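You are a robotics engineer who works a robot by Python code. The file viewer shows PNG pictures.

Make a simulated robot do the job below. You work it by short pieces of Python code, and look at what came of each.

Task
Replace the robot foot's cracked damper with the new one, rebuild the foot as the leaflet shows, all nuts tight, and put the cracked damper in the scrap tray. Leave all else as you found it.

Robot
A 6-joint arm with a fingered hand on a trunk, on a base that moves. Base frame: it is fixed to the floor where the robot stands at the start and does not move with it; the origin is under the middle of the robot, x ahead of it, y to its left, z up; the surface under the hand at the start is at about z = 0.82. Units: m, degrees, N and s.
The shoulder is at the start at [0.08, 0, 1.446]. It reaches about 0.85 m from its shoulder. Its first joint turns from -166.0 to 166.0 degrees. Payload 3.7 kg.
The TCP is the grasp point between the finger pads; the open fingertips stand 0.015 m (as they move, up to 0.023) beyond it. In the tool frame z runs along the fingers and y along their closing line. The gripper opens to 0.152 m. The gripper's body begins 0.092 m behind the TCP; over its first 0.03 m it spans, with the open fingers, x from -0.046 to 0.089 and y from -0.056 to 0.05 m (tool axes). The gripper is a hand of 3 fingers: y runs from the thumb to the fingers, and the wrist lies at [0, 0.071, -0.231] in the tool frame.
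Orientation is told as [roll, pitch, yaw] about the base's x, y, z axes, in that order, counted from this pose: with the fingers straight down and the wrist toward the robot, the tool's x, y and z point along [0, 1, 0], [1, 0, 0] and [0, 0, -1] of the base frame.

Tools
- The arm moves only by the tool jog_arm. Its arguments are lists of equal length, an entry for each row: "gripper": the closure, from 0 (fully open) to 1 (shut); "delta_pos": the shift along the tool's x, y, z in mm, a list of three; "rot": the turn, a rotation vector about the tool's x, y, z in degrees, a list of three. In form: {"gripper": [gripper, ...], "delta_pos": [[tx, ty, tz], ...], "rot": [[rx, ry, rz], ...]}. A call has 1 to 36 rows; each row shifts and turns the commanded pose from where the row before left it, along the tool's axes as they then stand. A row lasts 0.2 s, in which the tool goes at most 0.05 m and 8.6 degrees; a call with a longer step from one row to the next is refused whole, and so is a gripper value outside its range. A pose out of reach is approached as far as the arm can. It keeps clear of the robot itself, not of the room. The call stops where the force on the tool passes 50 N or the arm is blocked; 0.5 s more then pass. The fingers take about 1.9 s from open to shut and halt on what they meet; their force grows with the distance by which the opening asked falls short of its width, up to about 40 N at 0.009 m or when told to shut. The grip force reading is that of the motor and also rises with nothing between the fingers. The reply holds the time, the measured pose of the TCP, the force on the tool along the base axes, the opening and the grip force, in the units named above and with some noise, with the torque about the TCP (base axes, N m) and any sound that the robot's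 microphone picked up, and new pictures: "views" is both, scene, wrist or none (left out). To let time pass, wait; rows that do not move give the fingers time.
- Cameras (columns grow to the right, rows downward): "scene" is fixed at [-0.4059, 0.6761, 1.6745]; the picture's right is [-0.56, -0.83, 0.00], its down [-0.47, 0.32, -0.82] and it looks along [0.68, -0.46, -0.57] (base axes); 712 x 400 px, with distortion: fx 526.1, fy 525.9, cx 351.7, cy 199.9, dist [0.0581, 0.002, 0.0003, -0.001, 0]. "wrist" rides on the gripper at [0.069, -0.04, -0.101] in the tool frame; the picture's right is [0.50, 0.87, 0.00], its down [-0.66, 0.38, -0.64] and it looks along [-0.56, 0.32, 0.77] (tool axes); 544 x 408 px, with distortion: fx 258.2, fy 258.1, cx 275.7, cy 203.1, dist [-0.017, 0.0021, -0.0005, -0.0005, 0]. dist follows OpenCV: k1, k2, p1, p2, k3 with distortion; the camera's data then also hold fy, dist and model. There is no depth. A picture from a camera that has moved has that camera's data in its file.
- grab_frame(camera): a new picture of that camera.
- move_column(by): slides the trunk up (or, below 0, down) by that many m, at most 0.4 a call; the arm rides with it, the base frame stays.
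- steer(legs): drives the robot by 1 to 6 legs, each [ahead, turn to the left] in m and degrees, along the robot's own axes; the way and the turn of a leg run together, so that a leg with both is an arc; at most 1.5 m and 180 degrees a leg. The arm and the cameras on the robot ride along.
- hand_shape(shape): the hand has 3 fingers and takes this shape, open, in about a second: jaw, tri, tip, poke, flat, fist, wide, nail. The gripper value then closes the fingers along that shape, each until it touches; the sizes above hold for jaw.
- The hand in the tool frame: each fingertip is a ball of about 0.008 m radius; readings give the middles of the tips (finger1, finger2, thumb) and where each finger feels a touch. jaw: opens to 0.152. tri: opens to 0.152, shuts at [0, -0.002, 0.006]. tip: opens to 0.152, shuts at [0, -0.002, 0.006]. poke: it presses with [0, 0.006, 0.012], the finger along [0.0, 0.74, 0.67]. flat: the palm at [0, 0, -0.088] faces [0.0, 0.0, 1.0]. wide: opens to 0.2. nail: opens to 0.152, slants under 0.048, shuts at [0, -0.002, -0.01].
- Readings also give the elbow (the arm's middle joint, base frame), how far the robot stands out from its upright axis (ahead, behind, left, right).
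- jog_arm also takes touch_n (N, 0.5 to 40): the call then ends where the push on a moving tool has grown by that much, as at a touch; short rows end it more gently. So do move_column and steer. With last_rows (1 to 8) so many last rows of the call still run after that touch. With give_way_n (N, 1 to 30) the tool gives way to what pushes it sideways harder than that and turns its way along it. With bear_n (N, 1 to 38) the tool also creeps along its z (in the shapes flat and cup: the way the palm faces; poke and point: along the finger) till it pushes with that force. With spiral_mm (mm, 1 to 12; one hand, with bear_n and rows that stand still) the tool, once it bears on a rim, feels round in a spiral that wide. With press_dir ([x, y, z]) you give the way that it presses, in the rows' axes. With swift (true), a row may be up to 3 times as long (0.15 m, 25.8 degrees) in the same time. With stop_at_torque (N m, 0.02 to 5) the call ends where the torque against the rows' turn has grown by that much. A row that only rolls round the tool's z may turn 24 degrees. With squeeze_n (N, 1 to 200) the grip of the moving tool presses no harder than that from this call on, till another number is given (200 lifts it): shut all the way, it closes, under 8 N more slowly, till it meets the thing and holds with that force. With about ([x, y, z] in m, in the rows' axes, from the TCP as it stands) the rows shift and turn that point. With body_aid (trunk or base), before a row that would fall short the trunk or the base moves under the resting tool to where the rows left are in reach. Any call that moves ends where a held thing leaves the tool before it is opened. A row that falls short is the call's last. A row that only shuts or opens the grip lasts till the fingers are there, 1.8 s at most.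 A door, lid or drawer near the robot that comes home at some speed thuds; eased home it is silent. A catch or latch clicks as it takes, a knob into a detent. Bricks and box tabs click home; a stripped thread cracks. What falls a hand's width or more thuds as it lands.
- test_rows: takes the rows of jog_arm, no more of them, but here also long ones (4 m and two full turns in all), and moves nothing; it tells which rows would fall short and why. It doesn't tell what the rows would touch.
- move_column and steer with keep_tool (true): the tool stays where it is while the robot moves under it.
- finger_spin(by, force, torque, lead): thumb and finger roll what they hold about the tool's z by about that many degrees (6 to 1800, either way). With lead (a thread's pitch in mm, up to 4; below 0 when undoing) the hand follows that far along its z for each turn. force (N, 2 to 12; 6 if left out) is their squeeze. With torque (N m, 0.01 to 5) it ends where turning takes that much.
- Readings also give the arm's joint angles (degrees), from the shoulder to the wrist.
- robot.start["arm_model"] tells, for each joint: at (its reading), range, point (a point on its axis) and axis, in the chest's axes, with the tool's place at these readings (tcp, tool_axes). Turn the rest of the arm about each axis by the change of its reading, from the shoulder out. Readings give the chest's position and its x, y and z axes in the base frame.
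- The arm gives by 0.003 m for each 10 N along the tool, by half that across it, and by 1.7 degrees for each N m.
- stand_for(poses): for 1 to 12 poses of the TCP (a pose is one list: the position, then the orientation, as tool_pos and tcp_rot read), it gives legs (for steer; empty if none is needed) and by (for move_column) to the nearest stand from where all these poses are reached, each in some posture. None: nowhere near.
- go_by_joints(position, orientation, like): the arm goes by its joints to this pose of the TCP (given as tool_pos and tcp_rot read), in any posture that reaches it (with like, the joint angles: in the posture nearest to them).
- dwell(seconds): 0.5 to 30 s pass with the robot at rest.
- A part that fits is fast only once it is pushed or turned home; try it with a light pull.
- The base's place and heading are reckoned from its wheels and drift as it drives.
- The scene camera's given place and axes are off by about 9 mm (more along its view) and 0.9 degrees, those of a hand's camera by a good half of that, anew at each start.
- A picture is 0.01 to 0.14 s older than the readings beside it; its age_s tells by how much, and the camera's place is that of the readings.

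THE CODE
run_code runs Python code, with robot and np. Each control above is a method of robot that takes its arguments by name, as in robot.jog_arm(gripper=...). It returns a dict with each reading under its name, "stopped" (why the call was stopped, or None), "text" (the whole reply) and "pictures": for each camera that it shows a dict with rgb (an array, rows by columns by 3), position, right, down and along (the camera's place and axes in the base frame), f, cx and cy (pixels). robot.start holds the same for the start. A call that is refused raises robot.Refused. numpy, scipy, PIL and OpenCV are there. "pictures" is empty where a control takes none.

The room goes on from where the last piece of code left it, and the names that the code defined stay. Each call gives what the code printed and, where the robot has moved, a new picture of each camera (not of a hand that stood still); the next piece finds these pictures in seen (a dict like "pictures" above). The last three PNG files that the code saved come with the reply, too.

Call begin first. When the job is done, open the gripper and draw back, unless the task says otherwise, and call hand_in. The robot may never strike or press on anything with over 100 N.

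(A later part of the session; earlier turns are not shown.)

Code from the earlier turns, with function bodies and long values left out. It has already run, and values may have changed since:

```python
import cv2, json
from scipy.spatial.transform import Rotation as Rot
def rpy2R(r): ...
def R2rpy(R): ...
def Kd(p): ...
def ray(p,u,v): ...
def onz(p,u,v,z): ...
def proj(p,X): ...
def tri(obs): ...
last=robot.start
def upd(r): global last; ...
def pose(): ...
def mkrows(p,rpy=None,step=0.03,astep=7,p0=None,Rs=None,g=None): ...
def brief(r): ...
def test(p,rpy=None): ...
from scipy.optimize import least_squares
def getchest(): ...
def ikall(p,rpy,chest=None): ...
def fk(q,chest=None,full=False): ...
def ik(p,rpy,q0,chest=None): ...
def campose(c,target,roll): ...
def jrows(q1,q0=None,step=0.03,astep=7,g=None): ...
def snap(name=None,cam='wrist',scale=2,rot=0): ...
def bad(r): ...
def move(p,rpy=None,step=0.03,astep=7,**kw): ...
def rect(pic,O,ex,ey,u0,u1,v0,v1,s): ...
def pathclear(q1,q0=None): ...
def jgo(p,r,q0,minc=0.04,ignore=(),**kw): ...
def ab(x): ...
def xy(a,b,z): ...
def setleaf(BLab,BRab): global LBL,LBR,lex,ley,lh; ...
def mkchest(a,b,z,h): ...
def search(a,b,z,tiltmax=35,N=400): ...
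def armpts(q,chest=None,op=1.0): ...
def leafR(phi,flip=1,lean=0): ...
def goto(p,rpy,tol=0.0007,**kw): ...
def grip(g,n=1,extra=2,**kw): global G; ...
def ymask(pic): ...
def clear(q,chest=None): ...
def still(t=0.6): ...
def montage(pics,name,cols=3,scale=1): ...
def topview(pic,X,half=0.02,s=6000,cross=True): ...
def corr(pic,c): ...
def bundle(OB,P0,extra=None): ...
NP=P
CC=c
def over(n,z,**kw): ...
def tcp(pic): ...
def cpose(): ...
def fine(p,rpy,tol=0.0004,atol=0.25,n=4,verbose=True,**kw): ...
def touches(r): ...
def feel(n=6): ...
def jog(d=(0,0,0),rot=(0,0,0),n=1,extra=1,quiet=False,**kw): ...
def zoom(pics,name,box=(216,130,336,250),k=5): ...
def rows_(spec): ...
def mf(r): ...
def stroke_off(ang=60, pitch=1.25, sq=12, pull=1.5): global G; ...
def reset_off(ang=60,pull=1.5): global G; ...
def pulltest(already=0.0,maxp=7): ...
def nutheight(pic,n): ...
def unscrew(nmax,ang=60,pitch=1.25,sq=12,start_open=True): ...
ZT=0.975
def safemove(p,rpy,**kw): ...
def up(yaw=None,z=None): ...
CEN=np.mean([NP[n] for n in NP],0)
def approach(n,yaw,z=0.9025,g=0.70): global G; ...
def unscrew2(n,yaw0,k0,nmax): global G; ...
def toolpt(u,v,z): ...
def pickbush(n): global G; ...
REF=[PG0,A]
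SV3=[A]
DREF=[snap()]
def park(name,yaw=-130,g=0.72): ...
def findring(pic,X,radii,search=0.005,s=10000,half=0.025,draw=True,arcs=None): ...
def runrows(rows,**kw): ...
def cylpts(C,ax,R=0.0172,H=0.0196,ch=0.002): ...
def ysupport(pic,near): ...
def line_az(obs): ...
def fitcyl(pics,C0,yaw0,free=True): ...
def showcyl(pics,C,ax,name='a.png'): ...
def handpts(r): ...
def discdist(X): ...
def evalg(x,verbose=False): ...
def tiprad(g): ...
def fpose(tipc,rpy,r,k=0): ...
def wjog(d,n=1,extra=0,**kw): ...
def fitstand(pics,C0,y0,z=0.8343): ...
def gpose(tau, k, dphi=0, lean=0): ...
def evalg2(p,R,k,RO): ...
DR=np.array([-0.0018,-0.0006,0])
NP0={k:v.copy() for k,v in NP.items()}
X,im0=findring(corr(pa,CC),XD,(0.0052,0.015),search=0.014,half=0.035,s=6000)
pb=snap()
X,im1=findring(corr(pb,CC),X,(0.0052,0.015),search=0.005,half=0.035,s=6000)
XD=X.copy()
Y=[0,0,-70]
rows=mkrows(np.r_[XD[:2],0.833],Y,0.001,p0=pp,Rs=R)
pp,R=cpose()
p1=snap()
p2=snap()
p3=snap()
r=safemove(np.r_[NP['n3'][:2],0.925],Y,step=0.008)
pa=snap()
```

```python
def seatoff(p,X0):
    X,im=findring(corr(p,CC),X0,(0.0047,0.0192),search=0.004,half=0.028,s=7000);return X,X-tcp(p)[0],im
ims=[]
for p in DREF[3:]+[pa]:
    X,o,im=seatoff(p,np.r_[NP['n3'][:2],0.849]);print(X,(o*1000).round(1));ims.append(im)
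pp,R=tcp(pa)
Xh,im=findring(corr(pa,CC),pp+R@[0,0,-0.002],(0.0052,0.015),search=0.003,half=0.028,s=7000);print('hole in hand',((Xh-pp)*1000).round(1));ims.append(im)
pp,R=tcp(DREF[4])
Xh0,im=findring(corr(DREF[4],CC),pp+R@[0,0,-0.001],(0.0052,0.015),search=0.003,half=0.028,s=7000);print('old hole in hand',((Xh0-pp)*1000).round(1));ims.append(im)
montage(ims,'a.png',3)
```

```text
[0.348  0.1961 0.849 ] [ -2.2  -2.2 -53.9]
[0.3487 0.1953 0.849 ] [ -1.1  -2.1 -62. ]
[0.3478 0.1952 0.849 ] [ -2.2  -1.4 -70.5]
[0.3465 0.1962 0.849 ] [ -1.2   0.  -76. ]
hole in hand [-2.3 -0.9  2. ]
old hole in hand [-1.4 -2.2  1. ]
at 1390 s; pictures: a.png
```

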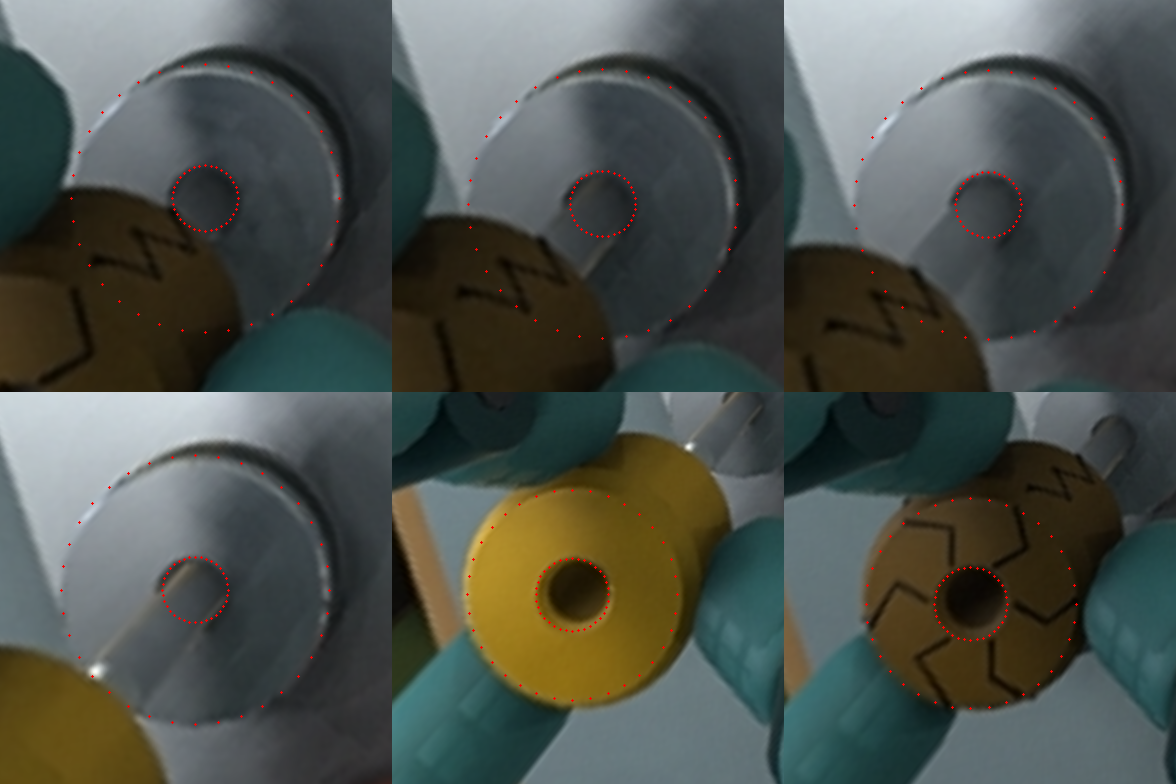

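```python
r=wjog([0.0013,0.0007,-0.009],n=6,extra=1,touch_n=2.5);pa=snap()
X,o,im=seatoff(pa,np.r_[NP['n3'][:2],0.849]);print(X,(o*1000).round(1),tcp(pa)[0])
r=wjog([0,0,-0.016],n=20,touch_n=2.0);r=still(0.5);pb=snap();print(r['mean force'],touches(r),tcp(pb)[0])
X,o,im2=seatoff(pb,np.r_[NP['n3'][:2],0.849]);print(X,(o*1000).round(1))
zoom([pa,pb],'a.png',box=(206,90,346,250),k=4)
```

```text
t 1392.3 pos [0.3483, 0.1958, 0.9149] rot [-0.1, -0.2, -70.2] F [0.1, 0.5, -0.8] T [0.01, 0.0, -0.02] w 0.0304 gf 13.7 J [-3.0, 0.1, 0.0, 109.7, 41.1, -103.2, 105.6] stop None
   >> touch: [[0.0143, 0.0083, 0.0066], [-0.0148, 0.0084, 0.0054], [0.0004, -0.0168, 0.0049]]
   >> joints allow a turn about the tool's z of: [60.0, -20.0]
[0.346  0.1949 0.849 ] [ -1.5  -0.4 -67.2] [0.3475 0.1953 0.9162]
t 1394.9 pos [0.3485, 0.1969, 0.9097] rot [-0.2, -0.2, -70.2] F [-0.9, 0.7, -0.7] T [0.0, -0.01, 0.0] w 0.0303 gf 13.7 J [-3.0, 0.1, 0.0, 108.3, 40.9, -102.1, 104.6] stop stopped in row 10: the force on the tool changed by as much as was asked; the commanded pose now lies on the row's line, as far along as the tool got
   >> touch: [[0.0139, 0.008, 0.0055], [-0.0145, 0.0082, 0.0051], [0.0005, -0.0169, 0.0044]]
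   >> joints allow a turn about the tool's z of: [60.0, -20.0]
   >> stopped in row 10: the force on the tool changed by as much as was asked; the commanded pose now lies on the row's line, as far along as the tool got
[-0.52, -0.04, 0.31] [[0.0141, 0.0082, 0.0054], [-0.0136, 0.0073, 0.0052], [0.0004, -0.0176, 0.0046]] [0.3488 0.1963 0.9084]
[0.347  0.1959 0.849 ] [ -1.8  -0.4 -59.4]
at 1395 s; pictures: scene, wrist, a.png
```

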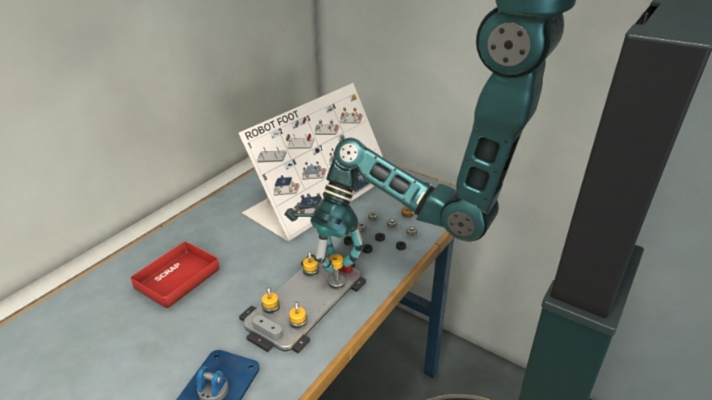

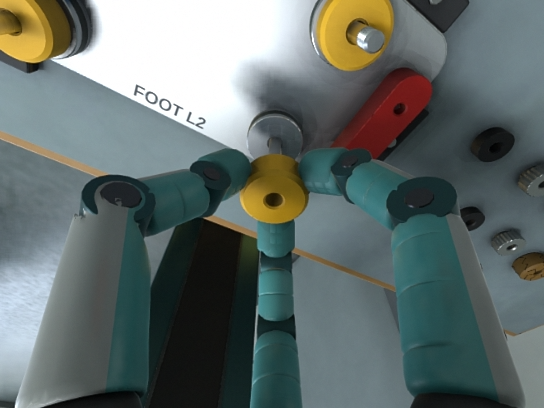

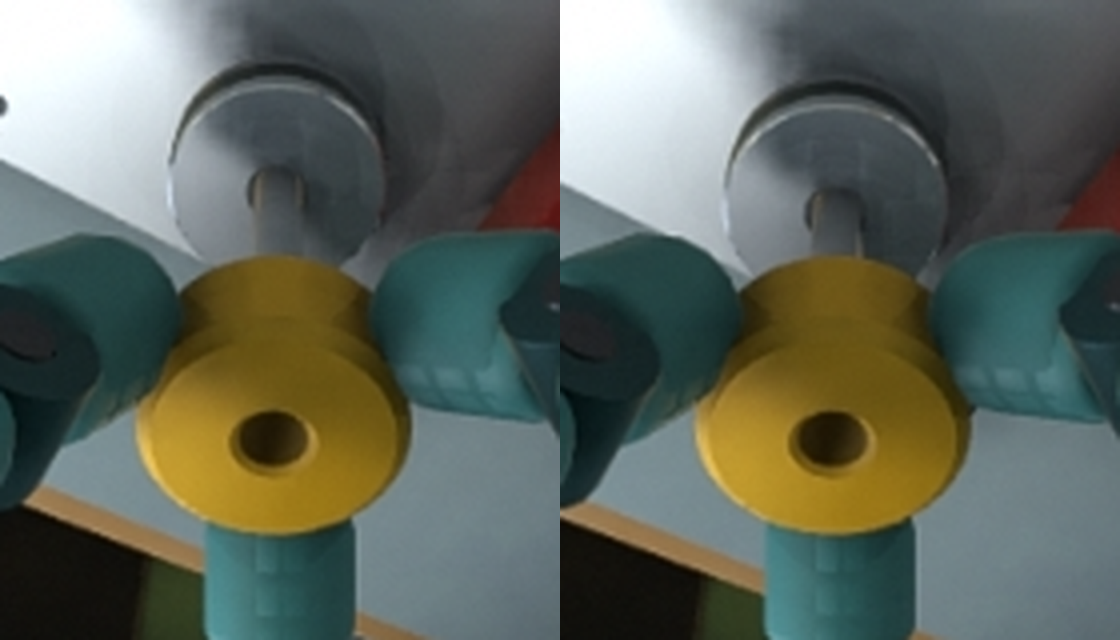

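```python
r=wjog([0.0003,0.0002,-0.012],n=16,touch_n=5.0);r=still(0.5);pa=snap();print(r['mean force'],r['ft_torque'],touches(r),tcp(pa)[0])
zoom([pb,pa],'a.png',box=(206,90,346,250),k=4)
```

```text
t 1399.1 pos [0.3489, 0.1954, 0.8969] rot [-0.2, -0.2, -70.3] F [-1.8, -3.0, 1.3] T [0.01, 0.0, 0.0] w 0.0308 gf 14.3 J [-3.0, -0.3, 0.0, 106.3, 40.6, -100.3, 103.0] stop None
   >> touch: [[0.0138, 0.0083, 0.0056], [-0.0151, 0.008, 0.0051], [-0.0001, -0.0164, 0.0044]]
   >> joints allow a turn about the tool's z of: [60.0, -20.0]
[-1.19, -2.33, 0.64] [-0.01, -0.01, -0.03] [[0.0141, 0.0079, 0.0061], [-0.0141, 0.0079, 0.0042], [0.0002, -0.0172, 0.0052]] [0.3475 0.1958 0.8973]
at 1400 s; pictures: scene, wrist, a.png
```

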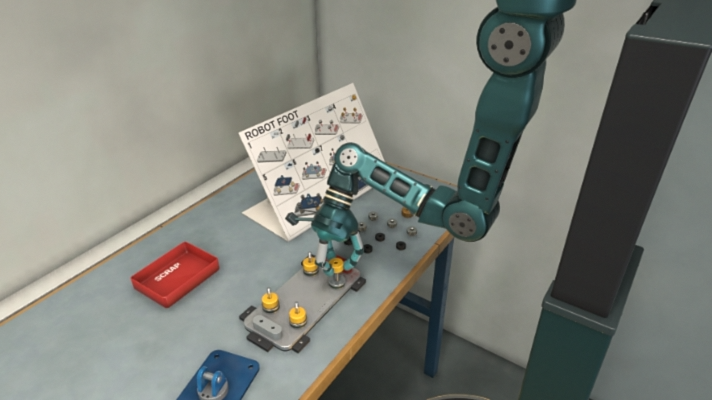

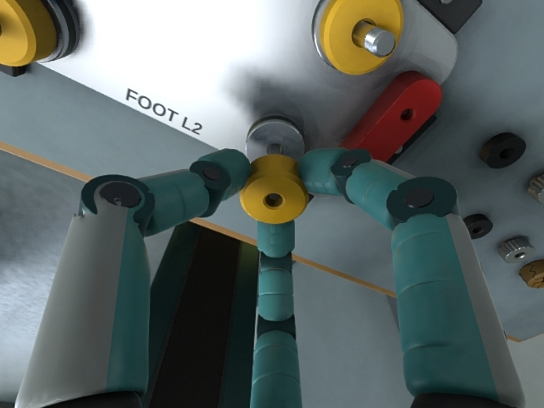

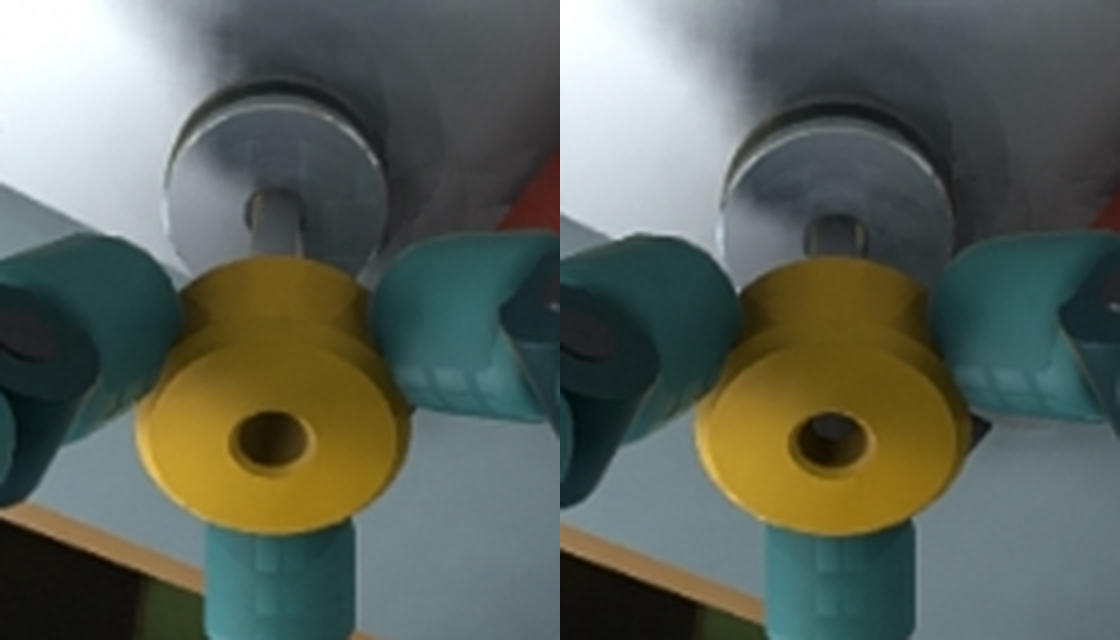

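```python
r=wjog([-0.0004,-0.0008,-0.024],n=20,touch_n=6.0);r=still(0.5);print(r['mean force'],tcp(snap())[0])
f=np.array(r['mean force'])
r=wjog([f[0]*0.0002,f[1]*0.0002,-0.011],n=16,touch_n=4.0);r=still(0.5);pa=snap();print(r['mean force'],r['ft_torque'],touches(r),tcp(pa)[0])
zoom([DREF[0],pa],'a.png',box=(206,110,346,270),k=4)
```

```text
t 1404.1 pos [0.3486, 0.197, 0.8723] rot [-0.2, -0.2, -70.3] F [-1.7, -3.3, 1.8] T [0.04, 0.03, 0.03] w 0.0308 gf 13.8 J [-2.9, -0.7, 0.0, 101.5, 40.1, -96.3, 99.6] stop None
   >> touch: [[0.0145, 0.008, 0.0058], [-0.0142, 0.0087, 0.0042], [0.0005, -0.0167, 0.0047]]
   >> joints allow a turn about the tool's z of: [60.0, -30.0]
[-1.18, -2.32, 0.9] [0.3491 0.195  0.8741]
t 1408.7 pos [0.349, 0.1955, 0.8634] rot [-0.1, -0.2, -70.3] F [-1.4, -2.4, 0.8] T [0.05, -0.02, 0.0] w 0.0304 gf 13.8 J [-2.9, -0.8, 0.0, 99.4, 40.0, -94.7, 98.2] stop stopped in row 16: the force on the tool changed by as much as was asked; the commanded pose now lies on the row's line, as far along as the tool got
   >> touch: [[0.0143, 0.008, 0.0063], [-0.0138, 0.0077, 0.0047], [0.0004, -0.0169, 0.0045]]
   >> joints allow a turn about the tool's z of: [60.0, -30.0]
   >> stopped in row 16: the force on the tool changed by as much as was asked; the commanded pose now lies on the row's line, as far along as the tool got
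[-1.13, -2.56, 1.42] [0.03, 0.01, 0.01] [[0.0138, 0.0077, 0.0059], [-0.0143, 0.0081, 0.0046], [0.0003, -0.0167, 0.0053]] [0.3483 0.1958 0.8646]
at 1409 s; pictures: scene, wrist, a.png
```

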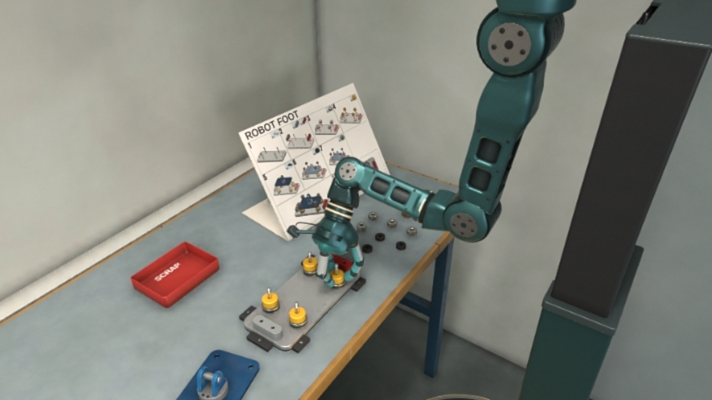

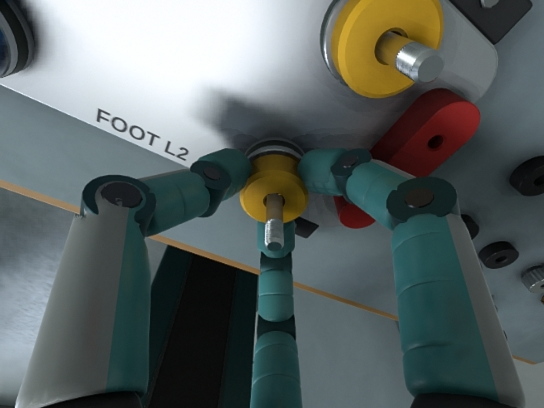

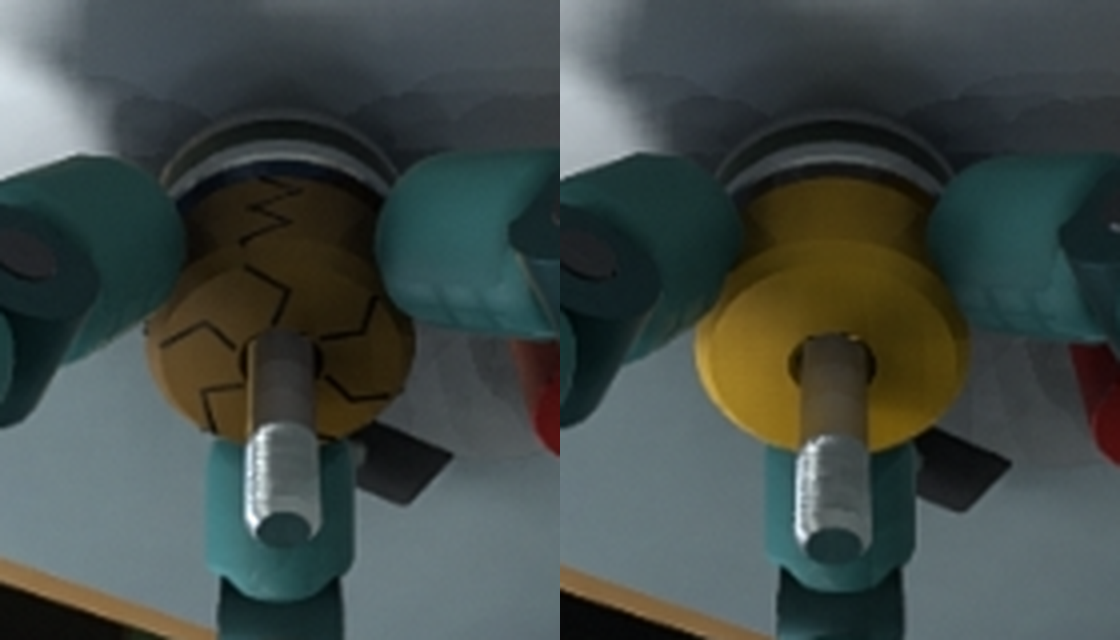

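```python
G=0.8
r=grip(0.70,3,2)
r=wjog([0,0,0.055],n=8,extra=1);still(0.5);pa=snap()
up();
for p in REF: print(tcp(p)[0],R2rpy(tcp(p)[1]).round(1))
PL=np.array([0.249,0.5345,0.8435])+DR
G=0.48
r=safemove(np.r_[PL[:2],ZT],[0,0,-85.2],quiet=True);still(0.5);pb=snap()
montage([SV3[0],pa,REF[0],pb],'a.png',2)
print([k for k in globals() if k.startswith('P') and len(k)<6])
```

```text
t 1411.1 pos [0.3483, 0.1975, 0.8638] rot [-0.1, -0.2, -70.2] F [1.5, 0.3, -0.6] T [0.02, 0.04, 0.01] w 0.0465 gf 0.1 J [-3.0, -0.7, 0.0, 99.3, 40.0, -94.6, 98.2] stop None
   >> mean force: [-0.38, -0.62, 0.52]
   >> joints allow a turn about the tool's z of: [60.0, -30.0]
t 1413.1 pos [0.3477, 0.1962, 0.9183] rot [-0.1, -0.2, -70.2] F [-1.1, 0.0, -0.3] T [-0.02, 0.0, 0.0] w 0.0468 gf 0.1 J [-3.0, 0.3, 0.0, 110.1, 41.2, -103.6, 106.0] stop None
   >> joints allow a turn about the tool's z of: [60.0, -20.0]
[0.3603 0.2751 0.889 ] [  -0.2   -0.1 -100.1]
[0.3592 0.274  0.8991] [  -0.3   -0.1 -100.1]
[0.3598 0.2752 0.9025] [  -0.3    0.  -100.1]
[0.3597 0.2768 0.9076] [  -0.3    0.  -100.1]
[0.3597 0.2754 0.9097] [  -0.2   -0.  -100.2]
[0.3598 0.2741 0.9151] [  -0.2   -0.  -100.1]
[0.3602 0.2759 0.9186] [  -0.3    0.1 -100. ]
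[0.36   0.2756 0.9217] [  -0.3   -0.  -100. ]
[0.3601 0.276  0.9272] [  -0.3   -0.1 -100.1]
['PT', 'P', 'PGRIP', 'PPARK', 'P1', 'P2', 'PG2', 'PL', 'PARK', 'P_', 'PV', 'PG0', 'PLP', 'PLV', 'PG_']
at 1418 s; pictures: scene, wrist, a.png
```

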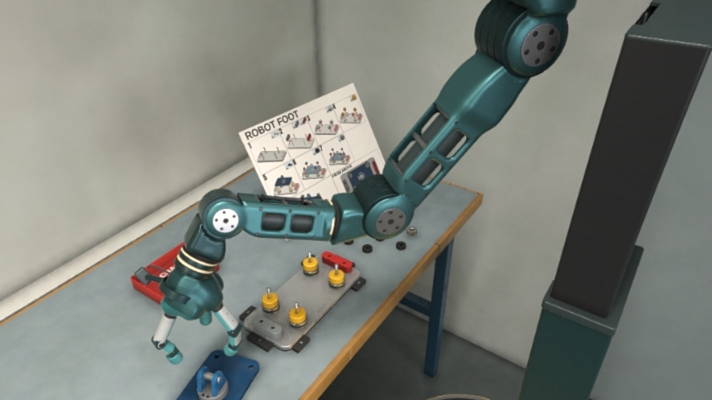

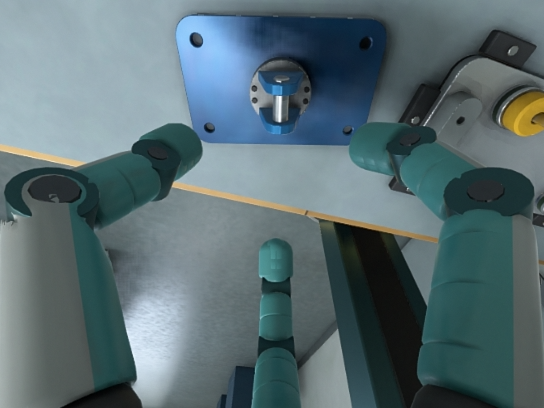

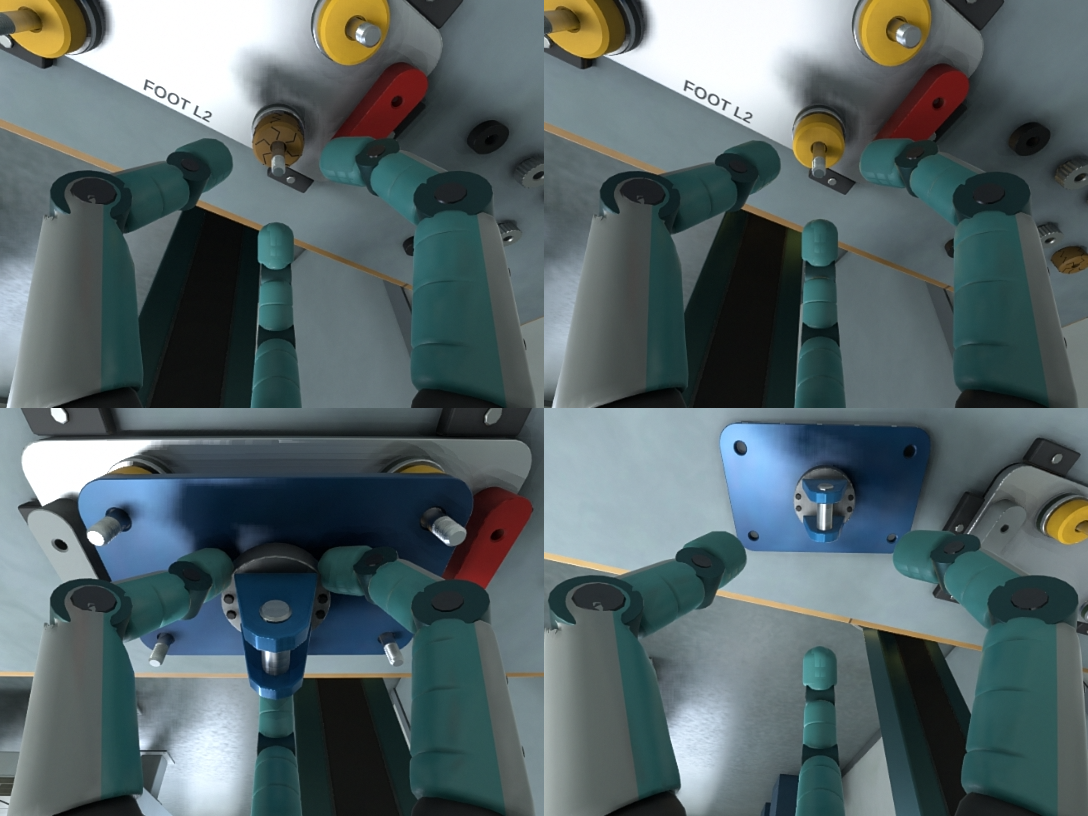

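```python
def plateholes(p,cen,yaw,z,which=(0,1,2,3),search=0.006):
    out=[];ims=[]
    cen0=np.mean([NP0[k][:2] for k in NP0],0);Rz=Rot.from_euler('z',yaw+100.05,degrees=True).as_matrix()[:2,:2]
    for i,k in enumerate(('n1','n2','n3','n4')):
        if i not in which: continue
        X0=np.r_[cen[:2]+Rz@(NP0[k][:2]-cen0),z]
        X,im=findring(corr(p,CC),X0,(0.0056,),search=search,half=0.016,s=10000);out.append(X);ims.append(im)
    return np.array(out),ims
def rigid(A,B):
    a=A[:,:2]-A[:,:2].mean(0);b=B[:,:2]-B[:,:2].mean(0)
    th=np.arctan2((a[:,0]*b[:,1]-a[:,1]*b[:,0]).sum(),(a*b).sum());return B[:,:2].mean(0),np.degrees(th),np.sqrt((b**2).sum()/(a**2).sum())
NA=np.array([NP0[k] for k in ('n1','n2','n3','n4')])
H,ims=plateholes(pb,PL,-85.2,0.827);print(H,rigid(NA,H))
r=safemove(np.r_[PL[:2],0.925],[0,0,-85.2],quiet=True);still(0.5);pc=snap()
H2,ims2=plateholes(pc,PL,-85.2,0.827);print(H2,rigid(NA,H2))
montage(ims+ims2,'a.png',4)
```

```text
[[0.2452 0.6168 0.827 ]
 [0.1827 0.5741 0.827 ]
 [0.2617 0.4568 0.827 ]
 [0.324  0.4987 0.827 ]] (array([0.2534, 0.5366]), np.float64(14.20138214109993), np.float64(1.0153147723401224))
[[0.2452 0.6184 0.827 ]
 [0.175  0.5677 0.827 ]
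 [0.2495 0.4551 0.827 ]
 [0.3238 0.499  0.827 ]] (array([0.2484, 0.5351]), np.float64(13.666778463854818), np.float64(1.0352675017730295))
at 1419 s; pictures: scene, wrist, a.png
```

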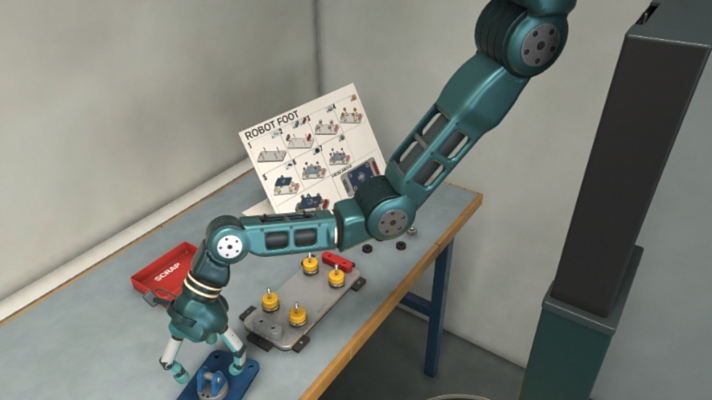

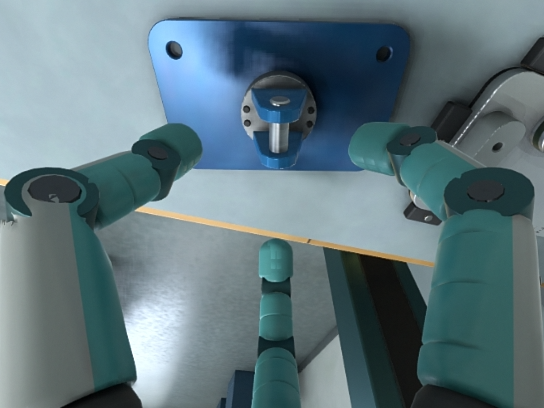

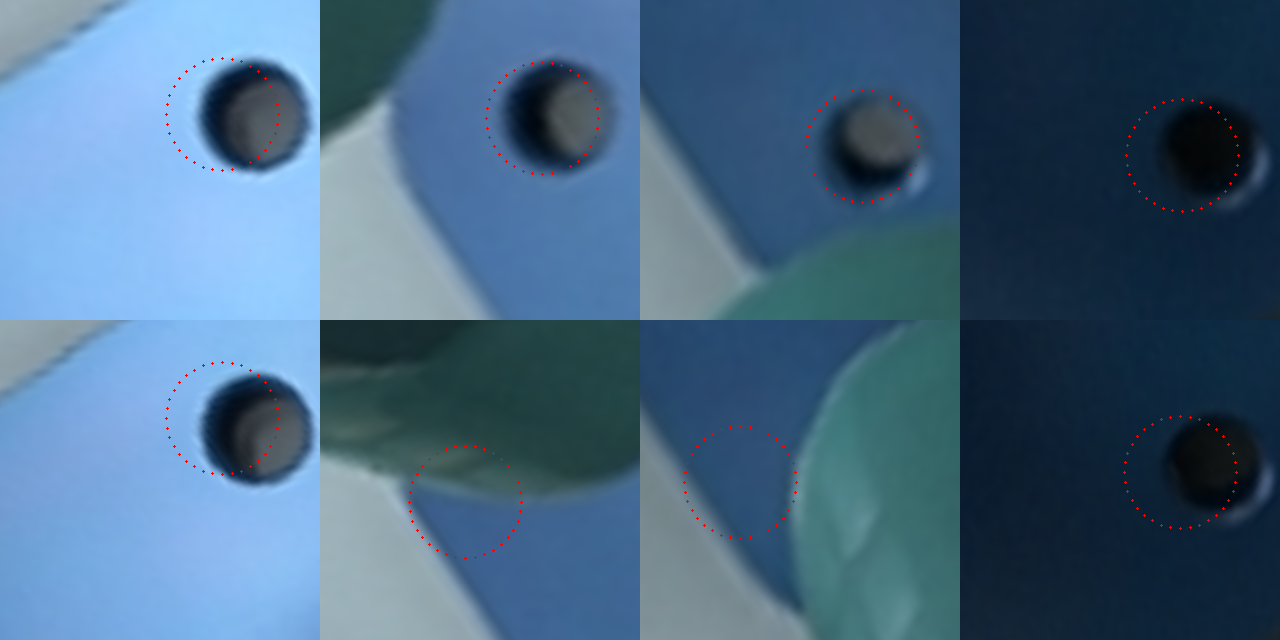

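```python
PL=PL+[0.0085,0.003,0]
H,ims=plateholes(pb,PL,-85.5,0.827,search=0.004);print(H,rigid(NA,H))
H2,ims2=plateholes(pc,PL,-85.5,0.827,which=(0,3),search=0.004);print(H2,rigid(NA[[0,3]],H2))
H3,ims3=plateholes(REF[0],np.r_[CEN[:2],0],-100.05,0.874,which=(0,3),search=0.003);print(H3,rigid(NA[[0,3]],H3))
montage(ims+ims2+ims3,'a.png',4)
for i in (0,1): print(tri([corr(pb,CC),corr(pc,CC)],[proj(corr(pb,CC),H[[0,3][i]])[0],proj(corr(pc,CC),H2[i])[0]]) if True else '')
```

```text
[[0.2485 0.6166 0.827 ]
 [0.1845 0.5742 0.827 ]
 [0.2632 0.4563 0.827 ]
 [0.327  0.4985 0.827 ]] (array([0.2558, 0.5364]), np.float64(13.92198583434883), np.float64(1.0195622069517472))
[[0.2487 0.6173 0.827 ]
 [0.3276 0.4992 0.827 ]] (array([0.2881, 0.5583]), np.float64(13.98054739142631), np.float64(1.0245561735195554))
[[0.3704 0.3544 0.874 ]
 [0.4189 0.2206 0.874 ]] (array([0.3947, 0.2875]), np.float64(0.14286125420919327), np.float64(1.0269989219028919))
Traceback (most recent call last):
  File "code150", line 6, in <module>
    for i in (0,1): print(tri([corr(pb,CC),corr(pc,CC)],[proj(corr(pb,CC),H[[0,3][i]])[0],proj(corr(pc,CC),H2[i])[0]]) if True else '')
                          ~~~^^^^^^^^^^^^^^^^^^^^^^^^^^^^^^^^^^^^^^^^^^^^^^^^^^^^^^^^^^^^^^^^^^^^^^^^^^^^^^^^^^^^^^^^^
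TypeError: tri() takes 1 positional argument but 2 were given
at 1419 s; pictures: a.png
```

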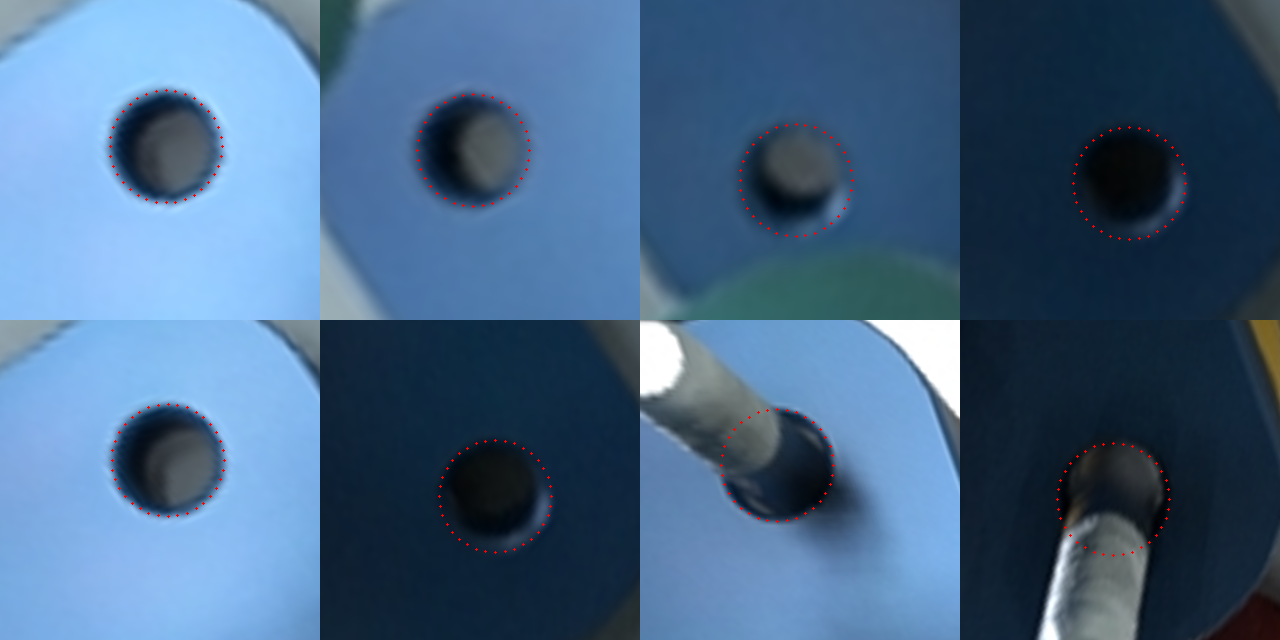

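```python
PL=np.array([0.2562,0.5367,0.8435]);YP=[0,0,-86.15]
fine(np.r_[PL[:2],0.89],YP,n=2,touch_n=4)
fine(np.r_[PL[:2],0.853],YP,n=2,touch_n=4)
pp,R=cpose();rows=mkrows(np.r_[PL[:2],0.838],YP,0.001,p0=pp,Rs=R);r=runrows(rows,quiet=True,touch_n=2.5);print(touches(r))
pa=snap();pp,R=tcp(pa);print(pp,R2rpy(R))
H2,ims2=plateholes(pa,PL,-86.15,0.8265,which=(0,3),search=0.004);print(H2,rigid(NA[[0,3]],H2))
def inhand(p,H): pp,R=tcp(p);return ((H-pp)@R*1000).round(1)
print(inhand(pa,H2),inhand(REF[0],H3))
montage([pa,REF[0]],'a.png',2)
```

```text
fine 1 err mm [ 0.87 -0.36  0.09] [-0.01 -0.11 -0.09] read [-0.3  1.1  0. ] F [-0.6, -0.2, 0.0]
fine 1 err mm [0.77 0.19 1.23] [ 0.04  0.19 -0.28] read [-0.4  0.7 -0.9] F [-0.5, 0.0, 0.0]
t 1427.0 pos [0.2561, 0.5376, 0.8436] rot [0.1, 0.0, -85.9] F [0.2, -1.3, 1.2] T [-0.03, 0.0, -0.02] w 0.0798 gf 0.0 J [-50.5, 37.9, 0.0, 35.4, 24.5, -38.1, 141.8] stop stopped in row 12: the force on the tool changed by as much as was asked; the commanded pose now lies on the row's line, as far along as the tool got
   >> touch: [-, [-0.0421, 0.0237, 0.0159], -]
   >> joints allow a turn about the tool's z of: [10.0, -20.0]
   >> stopped in row 12: the force on the tool changed by as much as was asked; the commanded pose now lies on the row's line, as far along as the tool got
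[None, [-0.0421, 0.0237, 0.0159], None]
[0.2569 0.5359 0.8455] [  0.1503   0.0593 -85.7867]
[[0.2465 0.617  0.8265]
 [0.3282 0.4956 0.8265]] (array([0.2874, 0.5563]), np.float64(14.166522379359762), np.float64(1.0557519742445127))
[[ -4.4 -81.6  19.1]
 [ 68.1  45.4  19.1]] [[ -3.9 -79.9  14.9]
 [ 67.2  43.4  14.8]]
at 1427 s; pictures: scene, wrist, a.png
```

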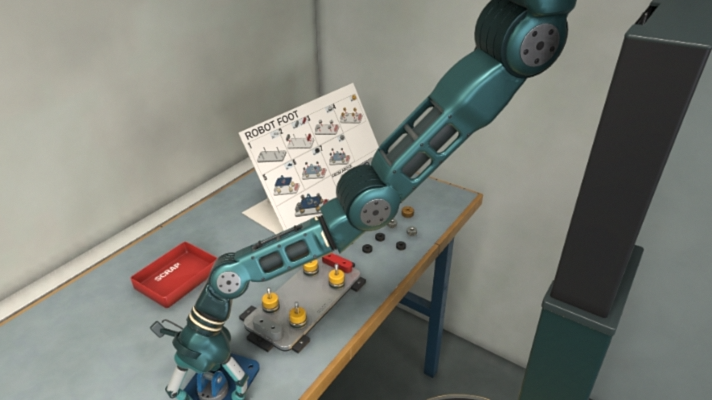

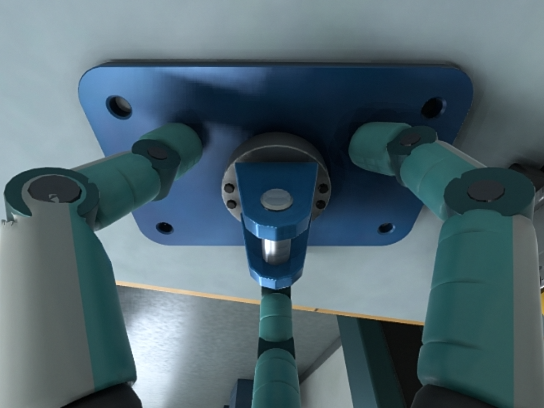

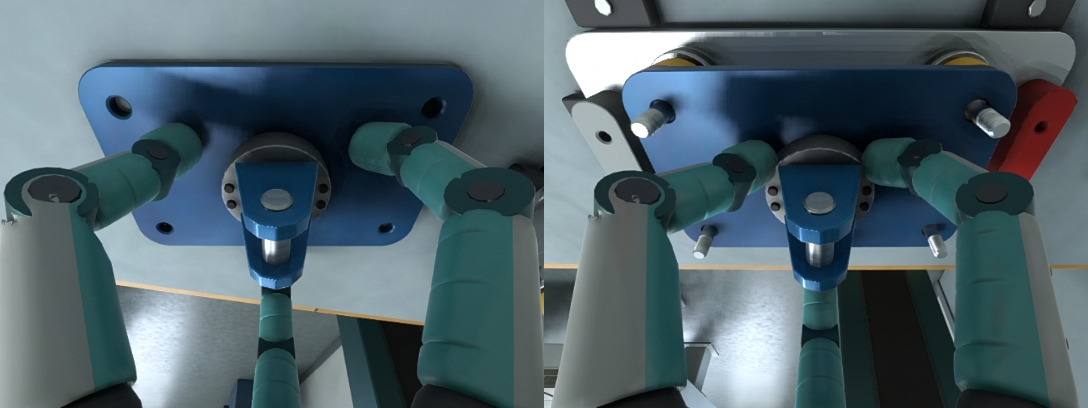

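```python
r=grip(1.0,3,4,squeeze_n=10);print(last['fingertips'])
r=grip(1.0,1,3,squeeze_n=22);p0=snap()
r=wjog([0,0,0.012],n=8,extra=1);r=still(1.0);p1=snap();print(r['mean force'],r['ft_torque'],touches(r),last['fingertips'])
montage([p1,REF[-1]],'a.png',2)
def pxholes(p,guess,z):
    pp,R=tcp(p);out=[];ims=[]
    for g in guess:
        X,im=findring(corr(p,CC),pp+R@np.r_[g,z],(0.0055,),search=0.004,half=0.012,s=10000);out.append((X-pp)@R*1000);ims.append(im)
    return np.array(out).round(1),ims
GH=np.array([[-3.9,-79.9],[-68,-43.5],[3.9,79.9],[67.2,43.4]])/1000
a1,i1=pxholes(p1,GH,0.015);a2,i2=pxholes(REF[-1],GH,0.015);print(a1,a2,sep='\n');montage(i1+i2,'b.png',4)
```

```text
t 1429.2 pos [0.2564, 0.5374, 0.8437] rot [0.1, 0.1, -85.9] F [0.7, 0.7, 0.9] T [0.02, 0.0, 0.0] w 0.0524 gf 10.0 J [-50.4, 37.7, 0.0, 35.5, 24.6, -38.1, 141.7] stop None
   >> mean force: [0.51, -0.08, 0.38]
   >> touch: [[0.0233, 0.0135, 0.005], [-0.0221, 0.0117, 0.0053], [0.0004, -0.0284, 0.0057]]
   >> joints allow a turn about the tool's z of: [10.0, -20.0]
[[0.0278, 0.016, 0.0047], [-0.027, 0.0155, 0.0052], [0.0001, -0.0335, 0.0055]]
t 1430.1 pos [0.2565, 0.5374, 0.8433] rot [0.2, 0.1, -85.9] F [1.4, -0.5, 0.2] T [-0.01, 0.04, 0.05] w 0.052 gf 22.1 J [-50.5, 37.8, 0.0, 35.4, 24.6, -38.1, 141.6] stop None
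   >> mean force: [1.21, 0.24, 0.09]
   >> touch: [[0.023, 0.0138, 0.0048], [-0.0226, 0.012, 0.0054], [0.0, -0.0273, 0.0052]]
   >> joints allow a turn about the tool's z of: [10.0, -20.0]
t 1432.4 pos [0.2567, 0.5362, 0.8549] rot [0.1, 0.0, -85.9] F [0.0, 0.0, -5.1] T [-0.02, 0.03, -0.02] w 0.052 gf 21.6 J [-50.5, 36.0, 0.0, 41.9, 22.3, -42.4, 144.7] stop None
   >> touch: [[0.0227, 0.0141, 0.0055], [-0.0226, 0.013, 0.0054], [-0.0004, -0.0279, 0.0051]]
   >> joints allow a turn about the tool's z of: [10.0, -20.0]
[-0.03, 0.25, -5.28] [0.01, 0.02, -0.01] [[0.0234, 0.0139, 0.0053], [-0.0225, 0.0123, 0.0049], [0.0, -0.0281, 0.0047]] [[0.0278, 0.016, 0.0047], [-0.0276, 0.0164, 0.0052], [0.0, -0.0332, 0.0047]]
[[ -2.  -80.5  15. ]
 [-69.2 -43.1  15. ]
 [  0.2  80.4  15. ]
 [ 67.2  42.7  15. ]]
[[ -4.  -79.8  15. ]
 [-70.6 -41.3  15. ]
 [  0.9  81.   15. ]
 [ 67.4  43.   15. ]]
at 1433 s; pictures: scene, wrist, a.png, b.png
```

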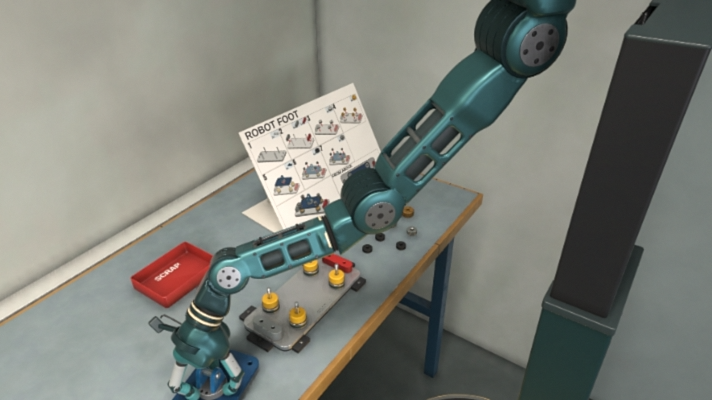

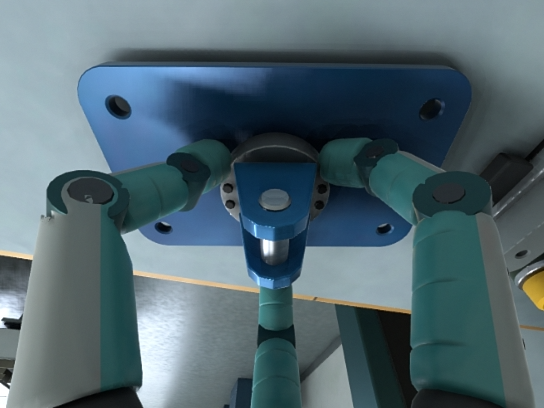

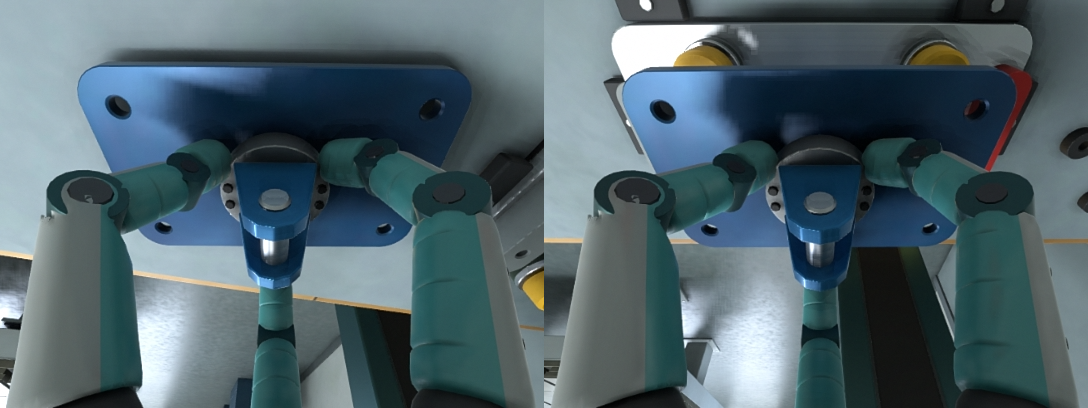

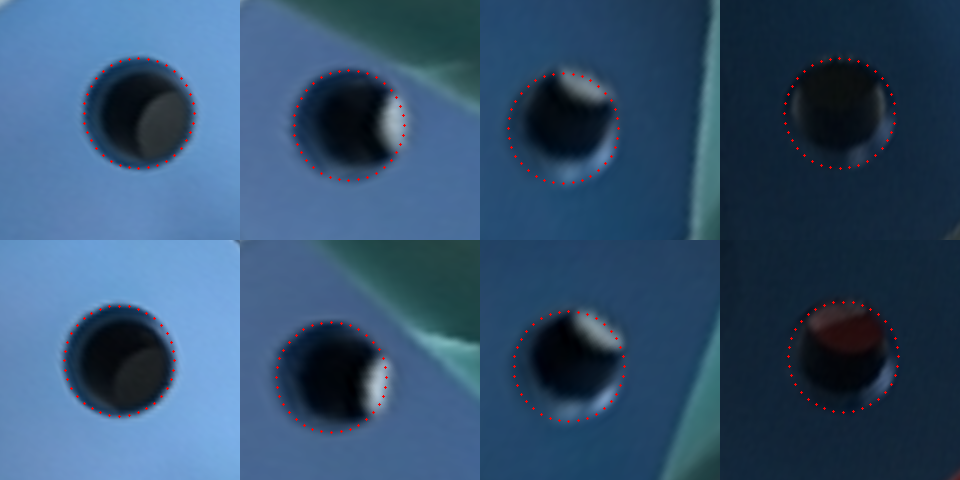

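```python
print(rigid(a2,a1))
dc=(a1[:,:2].mean(0)-a2[:,:2].mean(0))/1000;dth=rigid(a2,a1)[1]
YF=[0,0,-100.05+dth]
r=safemove(np.r_[PL[:2],0.945],YP,step=0.01,quiet=True)
XF=np.array([0.3599,0.2753,0.])+DR-rpy2R(YF)@np.r_[dc,0];print(XF,YF)
r=safemove(np.r_[XF[:2],0.945],YF,step=0.012,quiet=True)
r=fine(np.r_[XF[:2],0.927],YF,n=2,touch_n=4);still(0.5)
pa=snap()
montage([pa,REF[-1]],'a.png',2,scale=1.5)
```

```text
(array([-0.95 , -0.125]), np.float64(0.8566165690684265), np.float64(0.9983558381866254))
[0.3573 0.274  0.    ] [0, 0, np.float64(-99.19338343093158)]
fine 1 err mm [-0.78  0.49  0.08] [-0.03 -0.06 -0.13] read [ 0.8 -0.5 -0.9] F [0.0, 0.6, -5.8]
at 1444 s; pictures: scene, wrist, a.png
```

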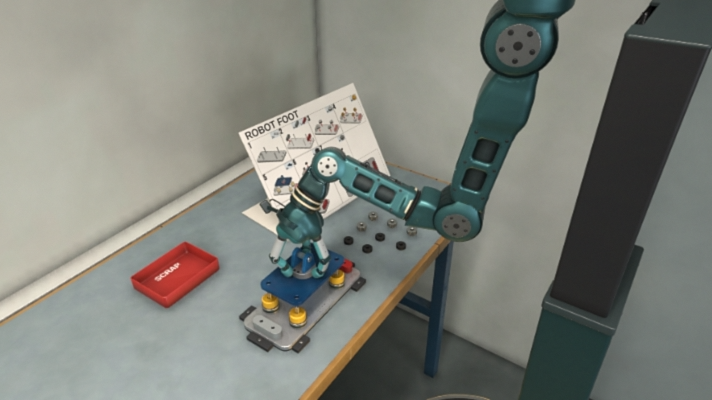

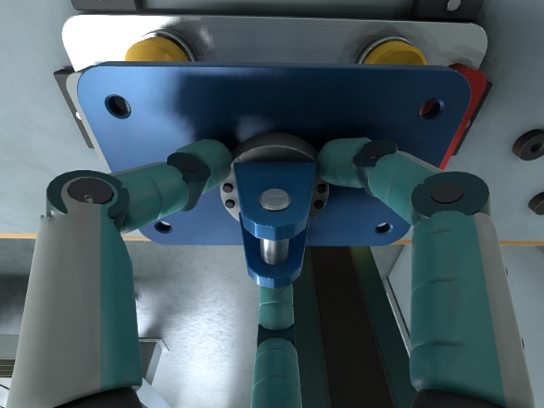

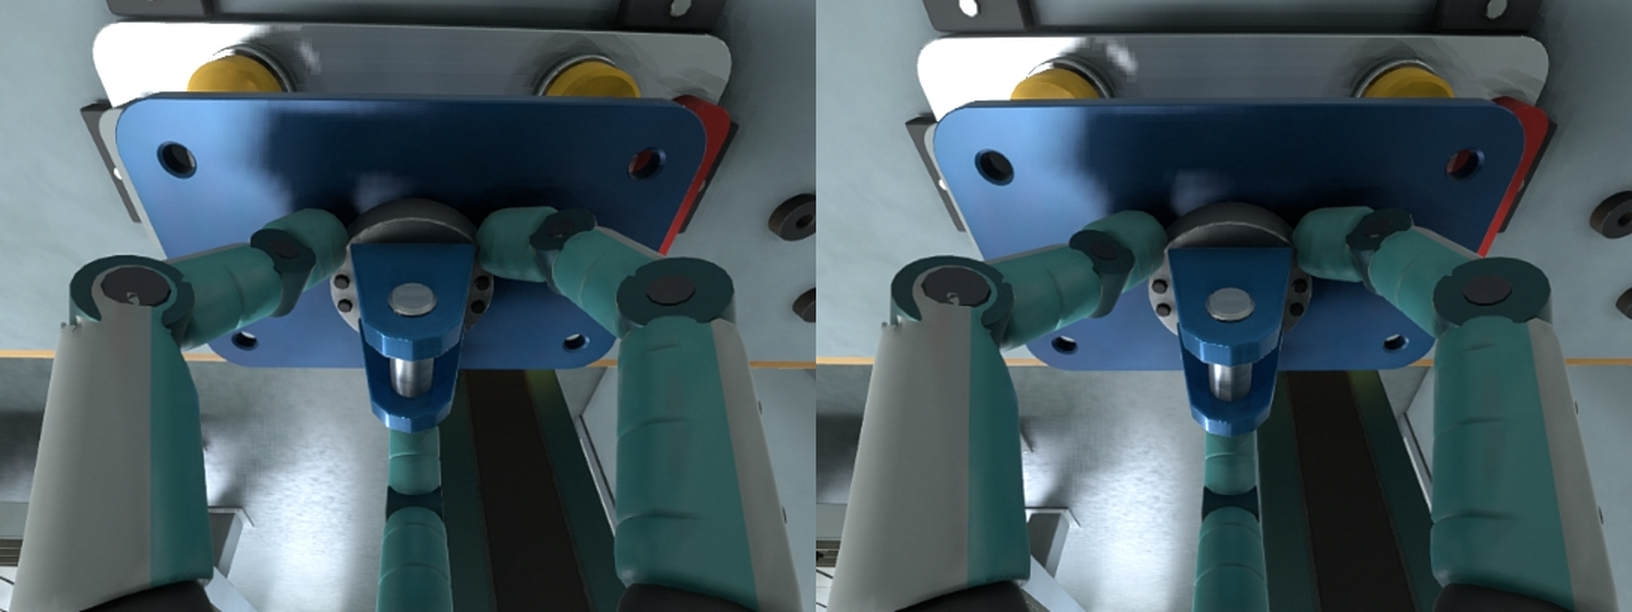

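```python
def match(ref,cur,uv,guess,w=11,s=7):
    def prep(p):
        im=cv2.resize(p['rgb'],None,fx=4,fy=4,interpolation=cv2.INTER_CUBIC).astype(np.float32);return cv2.copyMakeBorder(im,120,120,120,120,cv2.BORDER_REPLICATE)
    A,B=prep(ref),prep(cur);c=(np.round(np.array(uv))*4+120).astype(int);g=(np.round(guess)*4+120).astype(int);W=w*4;S=s*4
    T=A[c[1]-W:c[1]+W,c[0]-W:c[0]+W];I=B[g[1]-W-S:g[1]+W+S,g[0]-W-S:g[0]+W+S]
    m=cv2.matchTemplate(I,T,cv2.TM_CCOEFF_NORMED);_,sc,_,loc=cv2.minMaxLoc(m)
    return np.round(guess)+(np.array(loc)-S)/4+(np.array(uv)-np.round(uv)),sc
R0=corr(REF[-1],CC)
FE=[(73,32,.838),(480,34,.838),(152,50,.855),(398,52,.855),(66,82,.826),(486,86,.826),(531,141,.83),(140,17,.826),(420,19,.826)]
FX=np.array([onz(R0,u,v,z) for u,v,z in FE])
def relpose(cur,ref=REF[-1],FX=FX,show=True):
    rc=corr(ref,CC);cc=corr(cur,CC);uv0=proj(rc,FX);uvg=proj(cc,FX+DR)
    ok=[i for i in range(len(FX)) if 8<uv0[i][1] and 6<uvg[i][1] and uvg[i][0]<540]
    Mm=[match(ref,cur,uv0[i],uvg[i]) for i in ok];U=np.array([m[0] for m in Mm]);sc=np.array([m[1] for m in Mm])
    c0=np.r_[CEN[:2],0]
    def T(x,X): return (X-c0)@Rot.from_euler('z',x[3],degrees=True).as_matrix().T+c0+x[:3]/1000
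    s=least_squares(lambda x:np.r_[((proj(cc,T(x,FX[ok]))-U)*(sc[:,None]>0.8)).ravel(),x[2]/1.5],np.zeros(4),loss='soft_l1',f_scale=0.7)
    if show: print('scores',sc.round(2),'res',np.abs(s.fun).max().round(2),'x',s.x.round(2))
    # where the ref hand pose lies in today's frame
    pr,Rr=tcp(ref);pw=T(s.x,pr[None])[0];yw_=R2rpy(Rr)[2]+s.x[3]
    return pw,yw_,s.x
pw,yw_,x=relpose(pa);pp,R=tcp(pa)
a1,i1=pxholes(pa,GH,0.015);dc=(a1[:,:2].mean(0)-a2[:,:2].mean(0))/1000;dth=rigid(a2,a1)[1];print(dc,dth)
print('want',pw-R@np.r_[dc,0],yw_+dth,'have',pp,R2rpy(R))
for rf in REF[3:8]: 
    pw,yw_,x=relpose(pa,rf);print('   want',pw-R@np.r_[dc,0],yw_+dth)
```

```text
scores [1.   0.99 0.98 0.96 0.99 0.99 0.99 0.99 0.99] res 0.75 x [-0.84  0.99 -0.13 -0.43]
Traceback (most recent call last):
  File "code154", line 22, in <module>
    pw,yw_,x=relpose(pa);pp,R=tcp(pa)
             ~~~~~~~^^^^
  File "code154", line 20, in relpose
    pr,Rr=tcp(ref);pw=T(s.x,pr[None])[0];yw_=R2rpy(Rr)[2]+s.x[3]
                                             ~~~~~^^^^
  File "code2", line 5, in R2rpy
    def R2rpy(R): return Rot.from_matrix(R@R0.T).as_euler('xyz',degrees=True)
                                           ^^^^
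AttributeError: 'dict' object has no attribute 'T'
at 1444 s; pictures: none, as the robot has not moved
```

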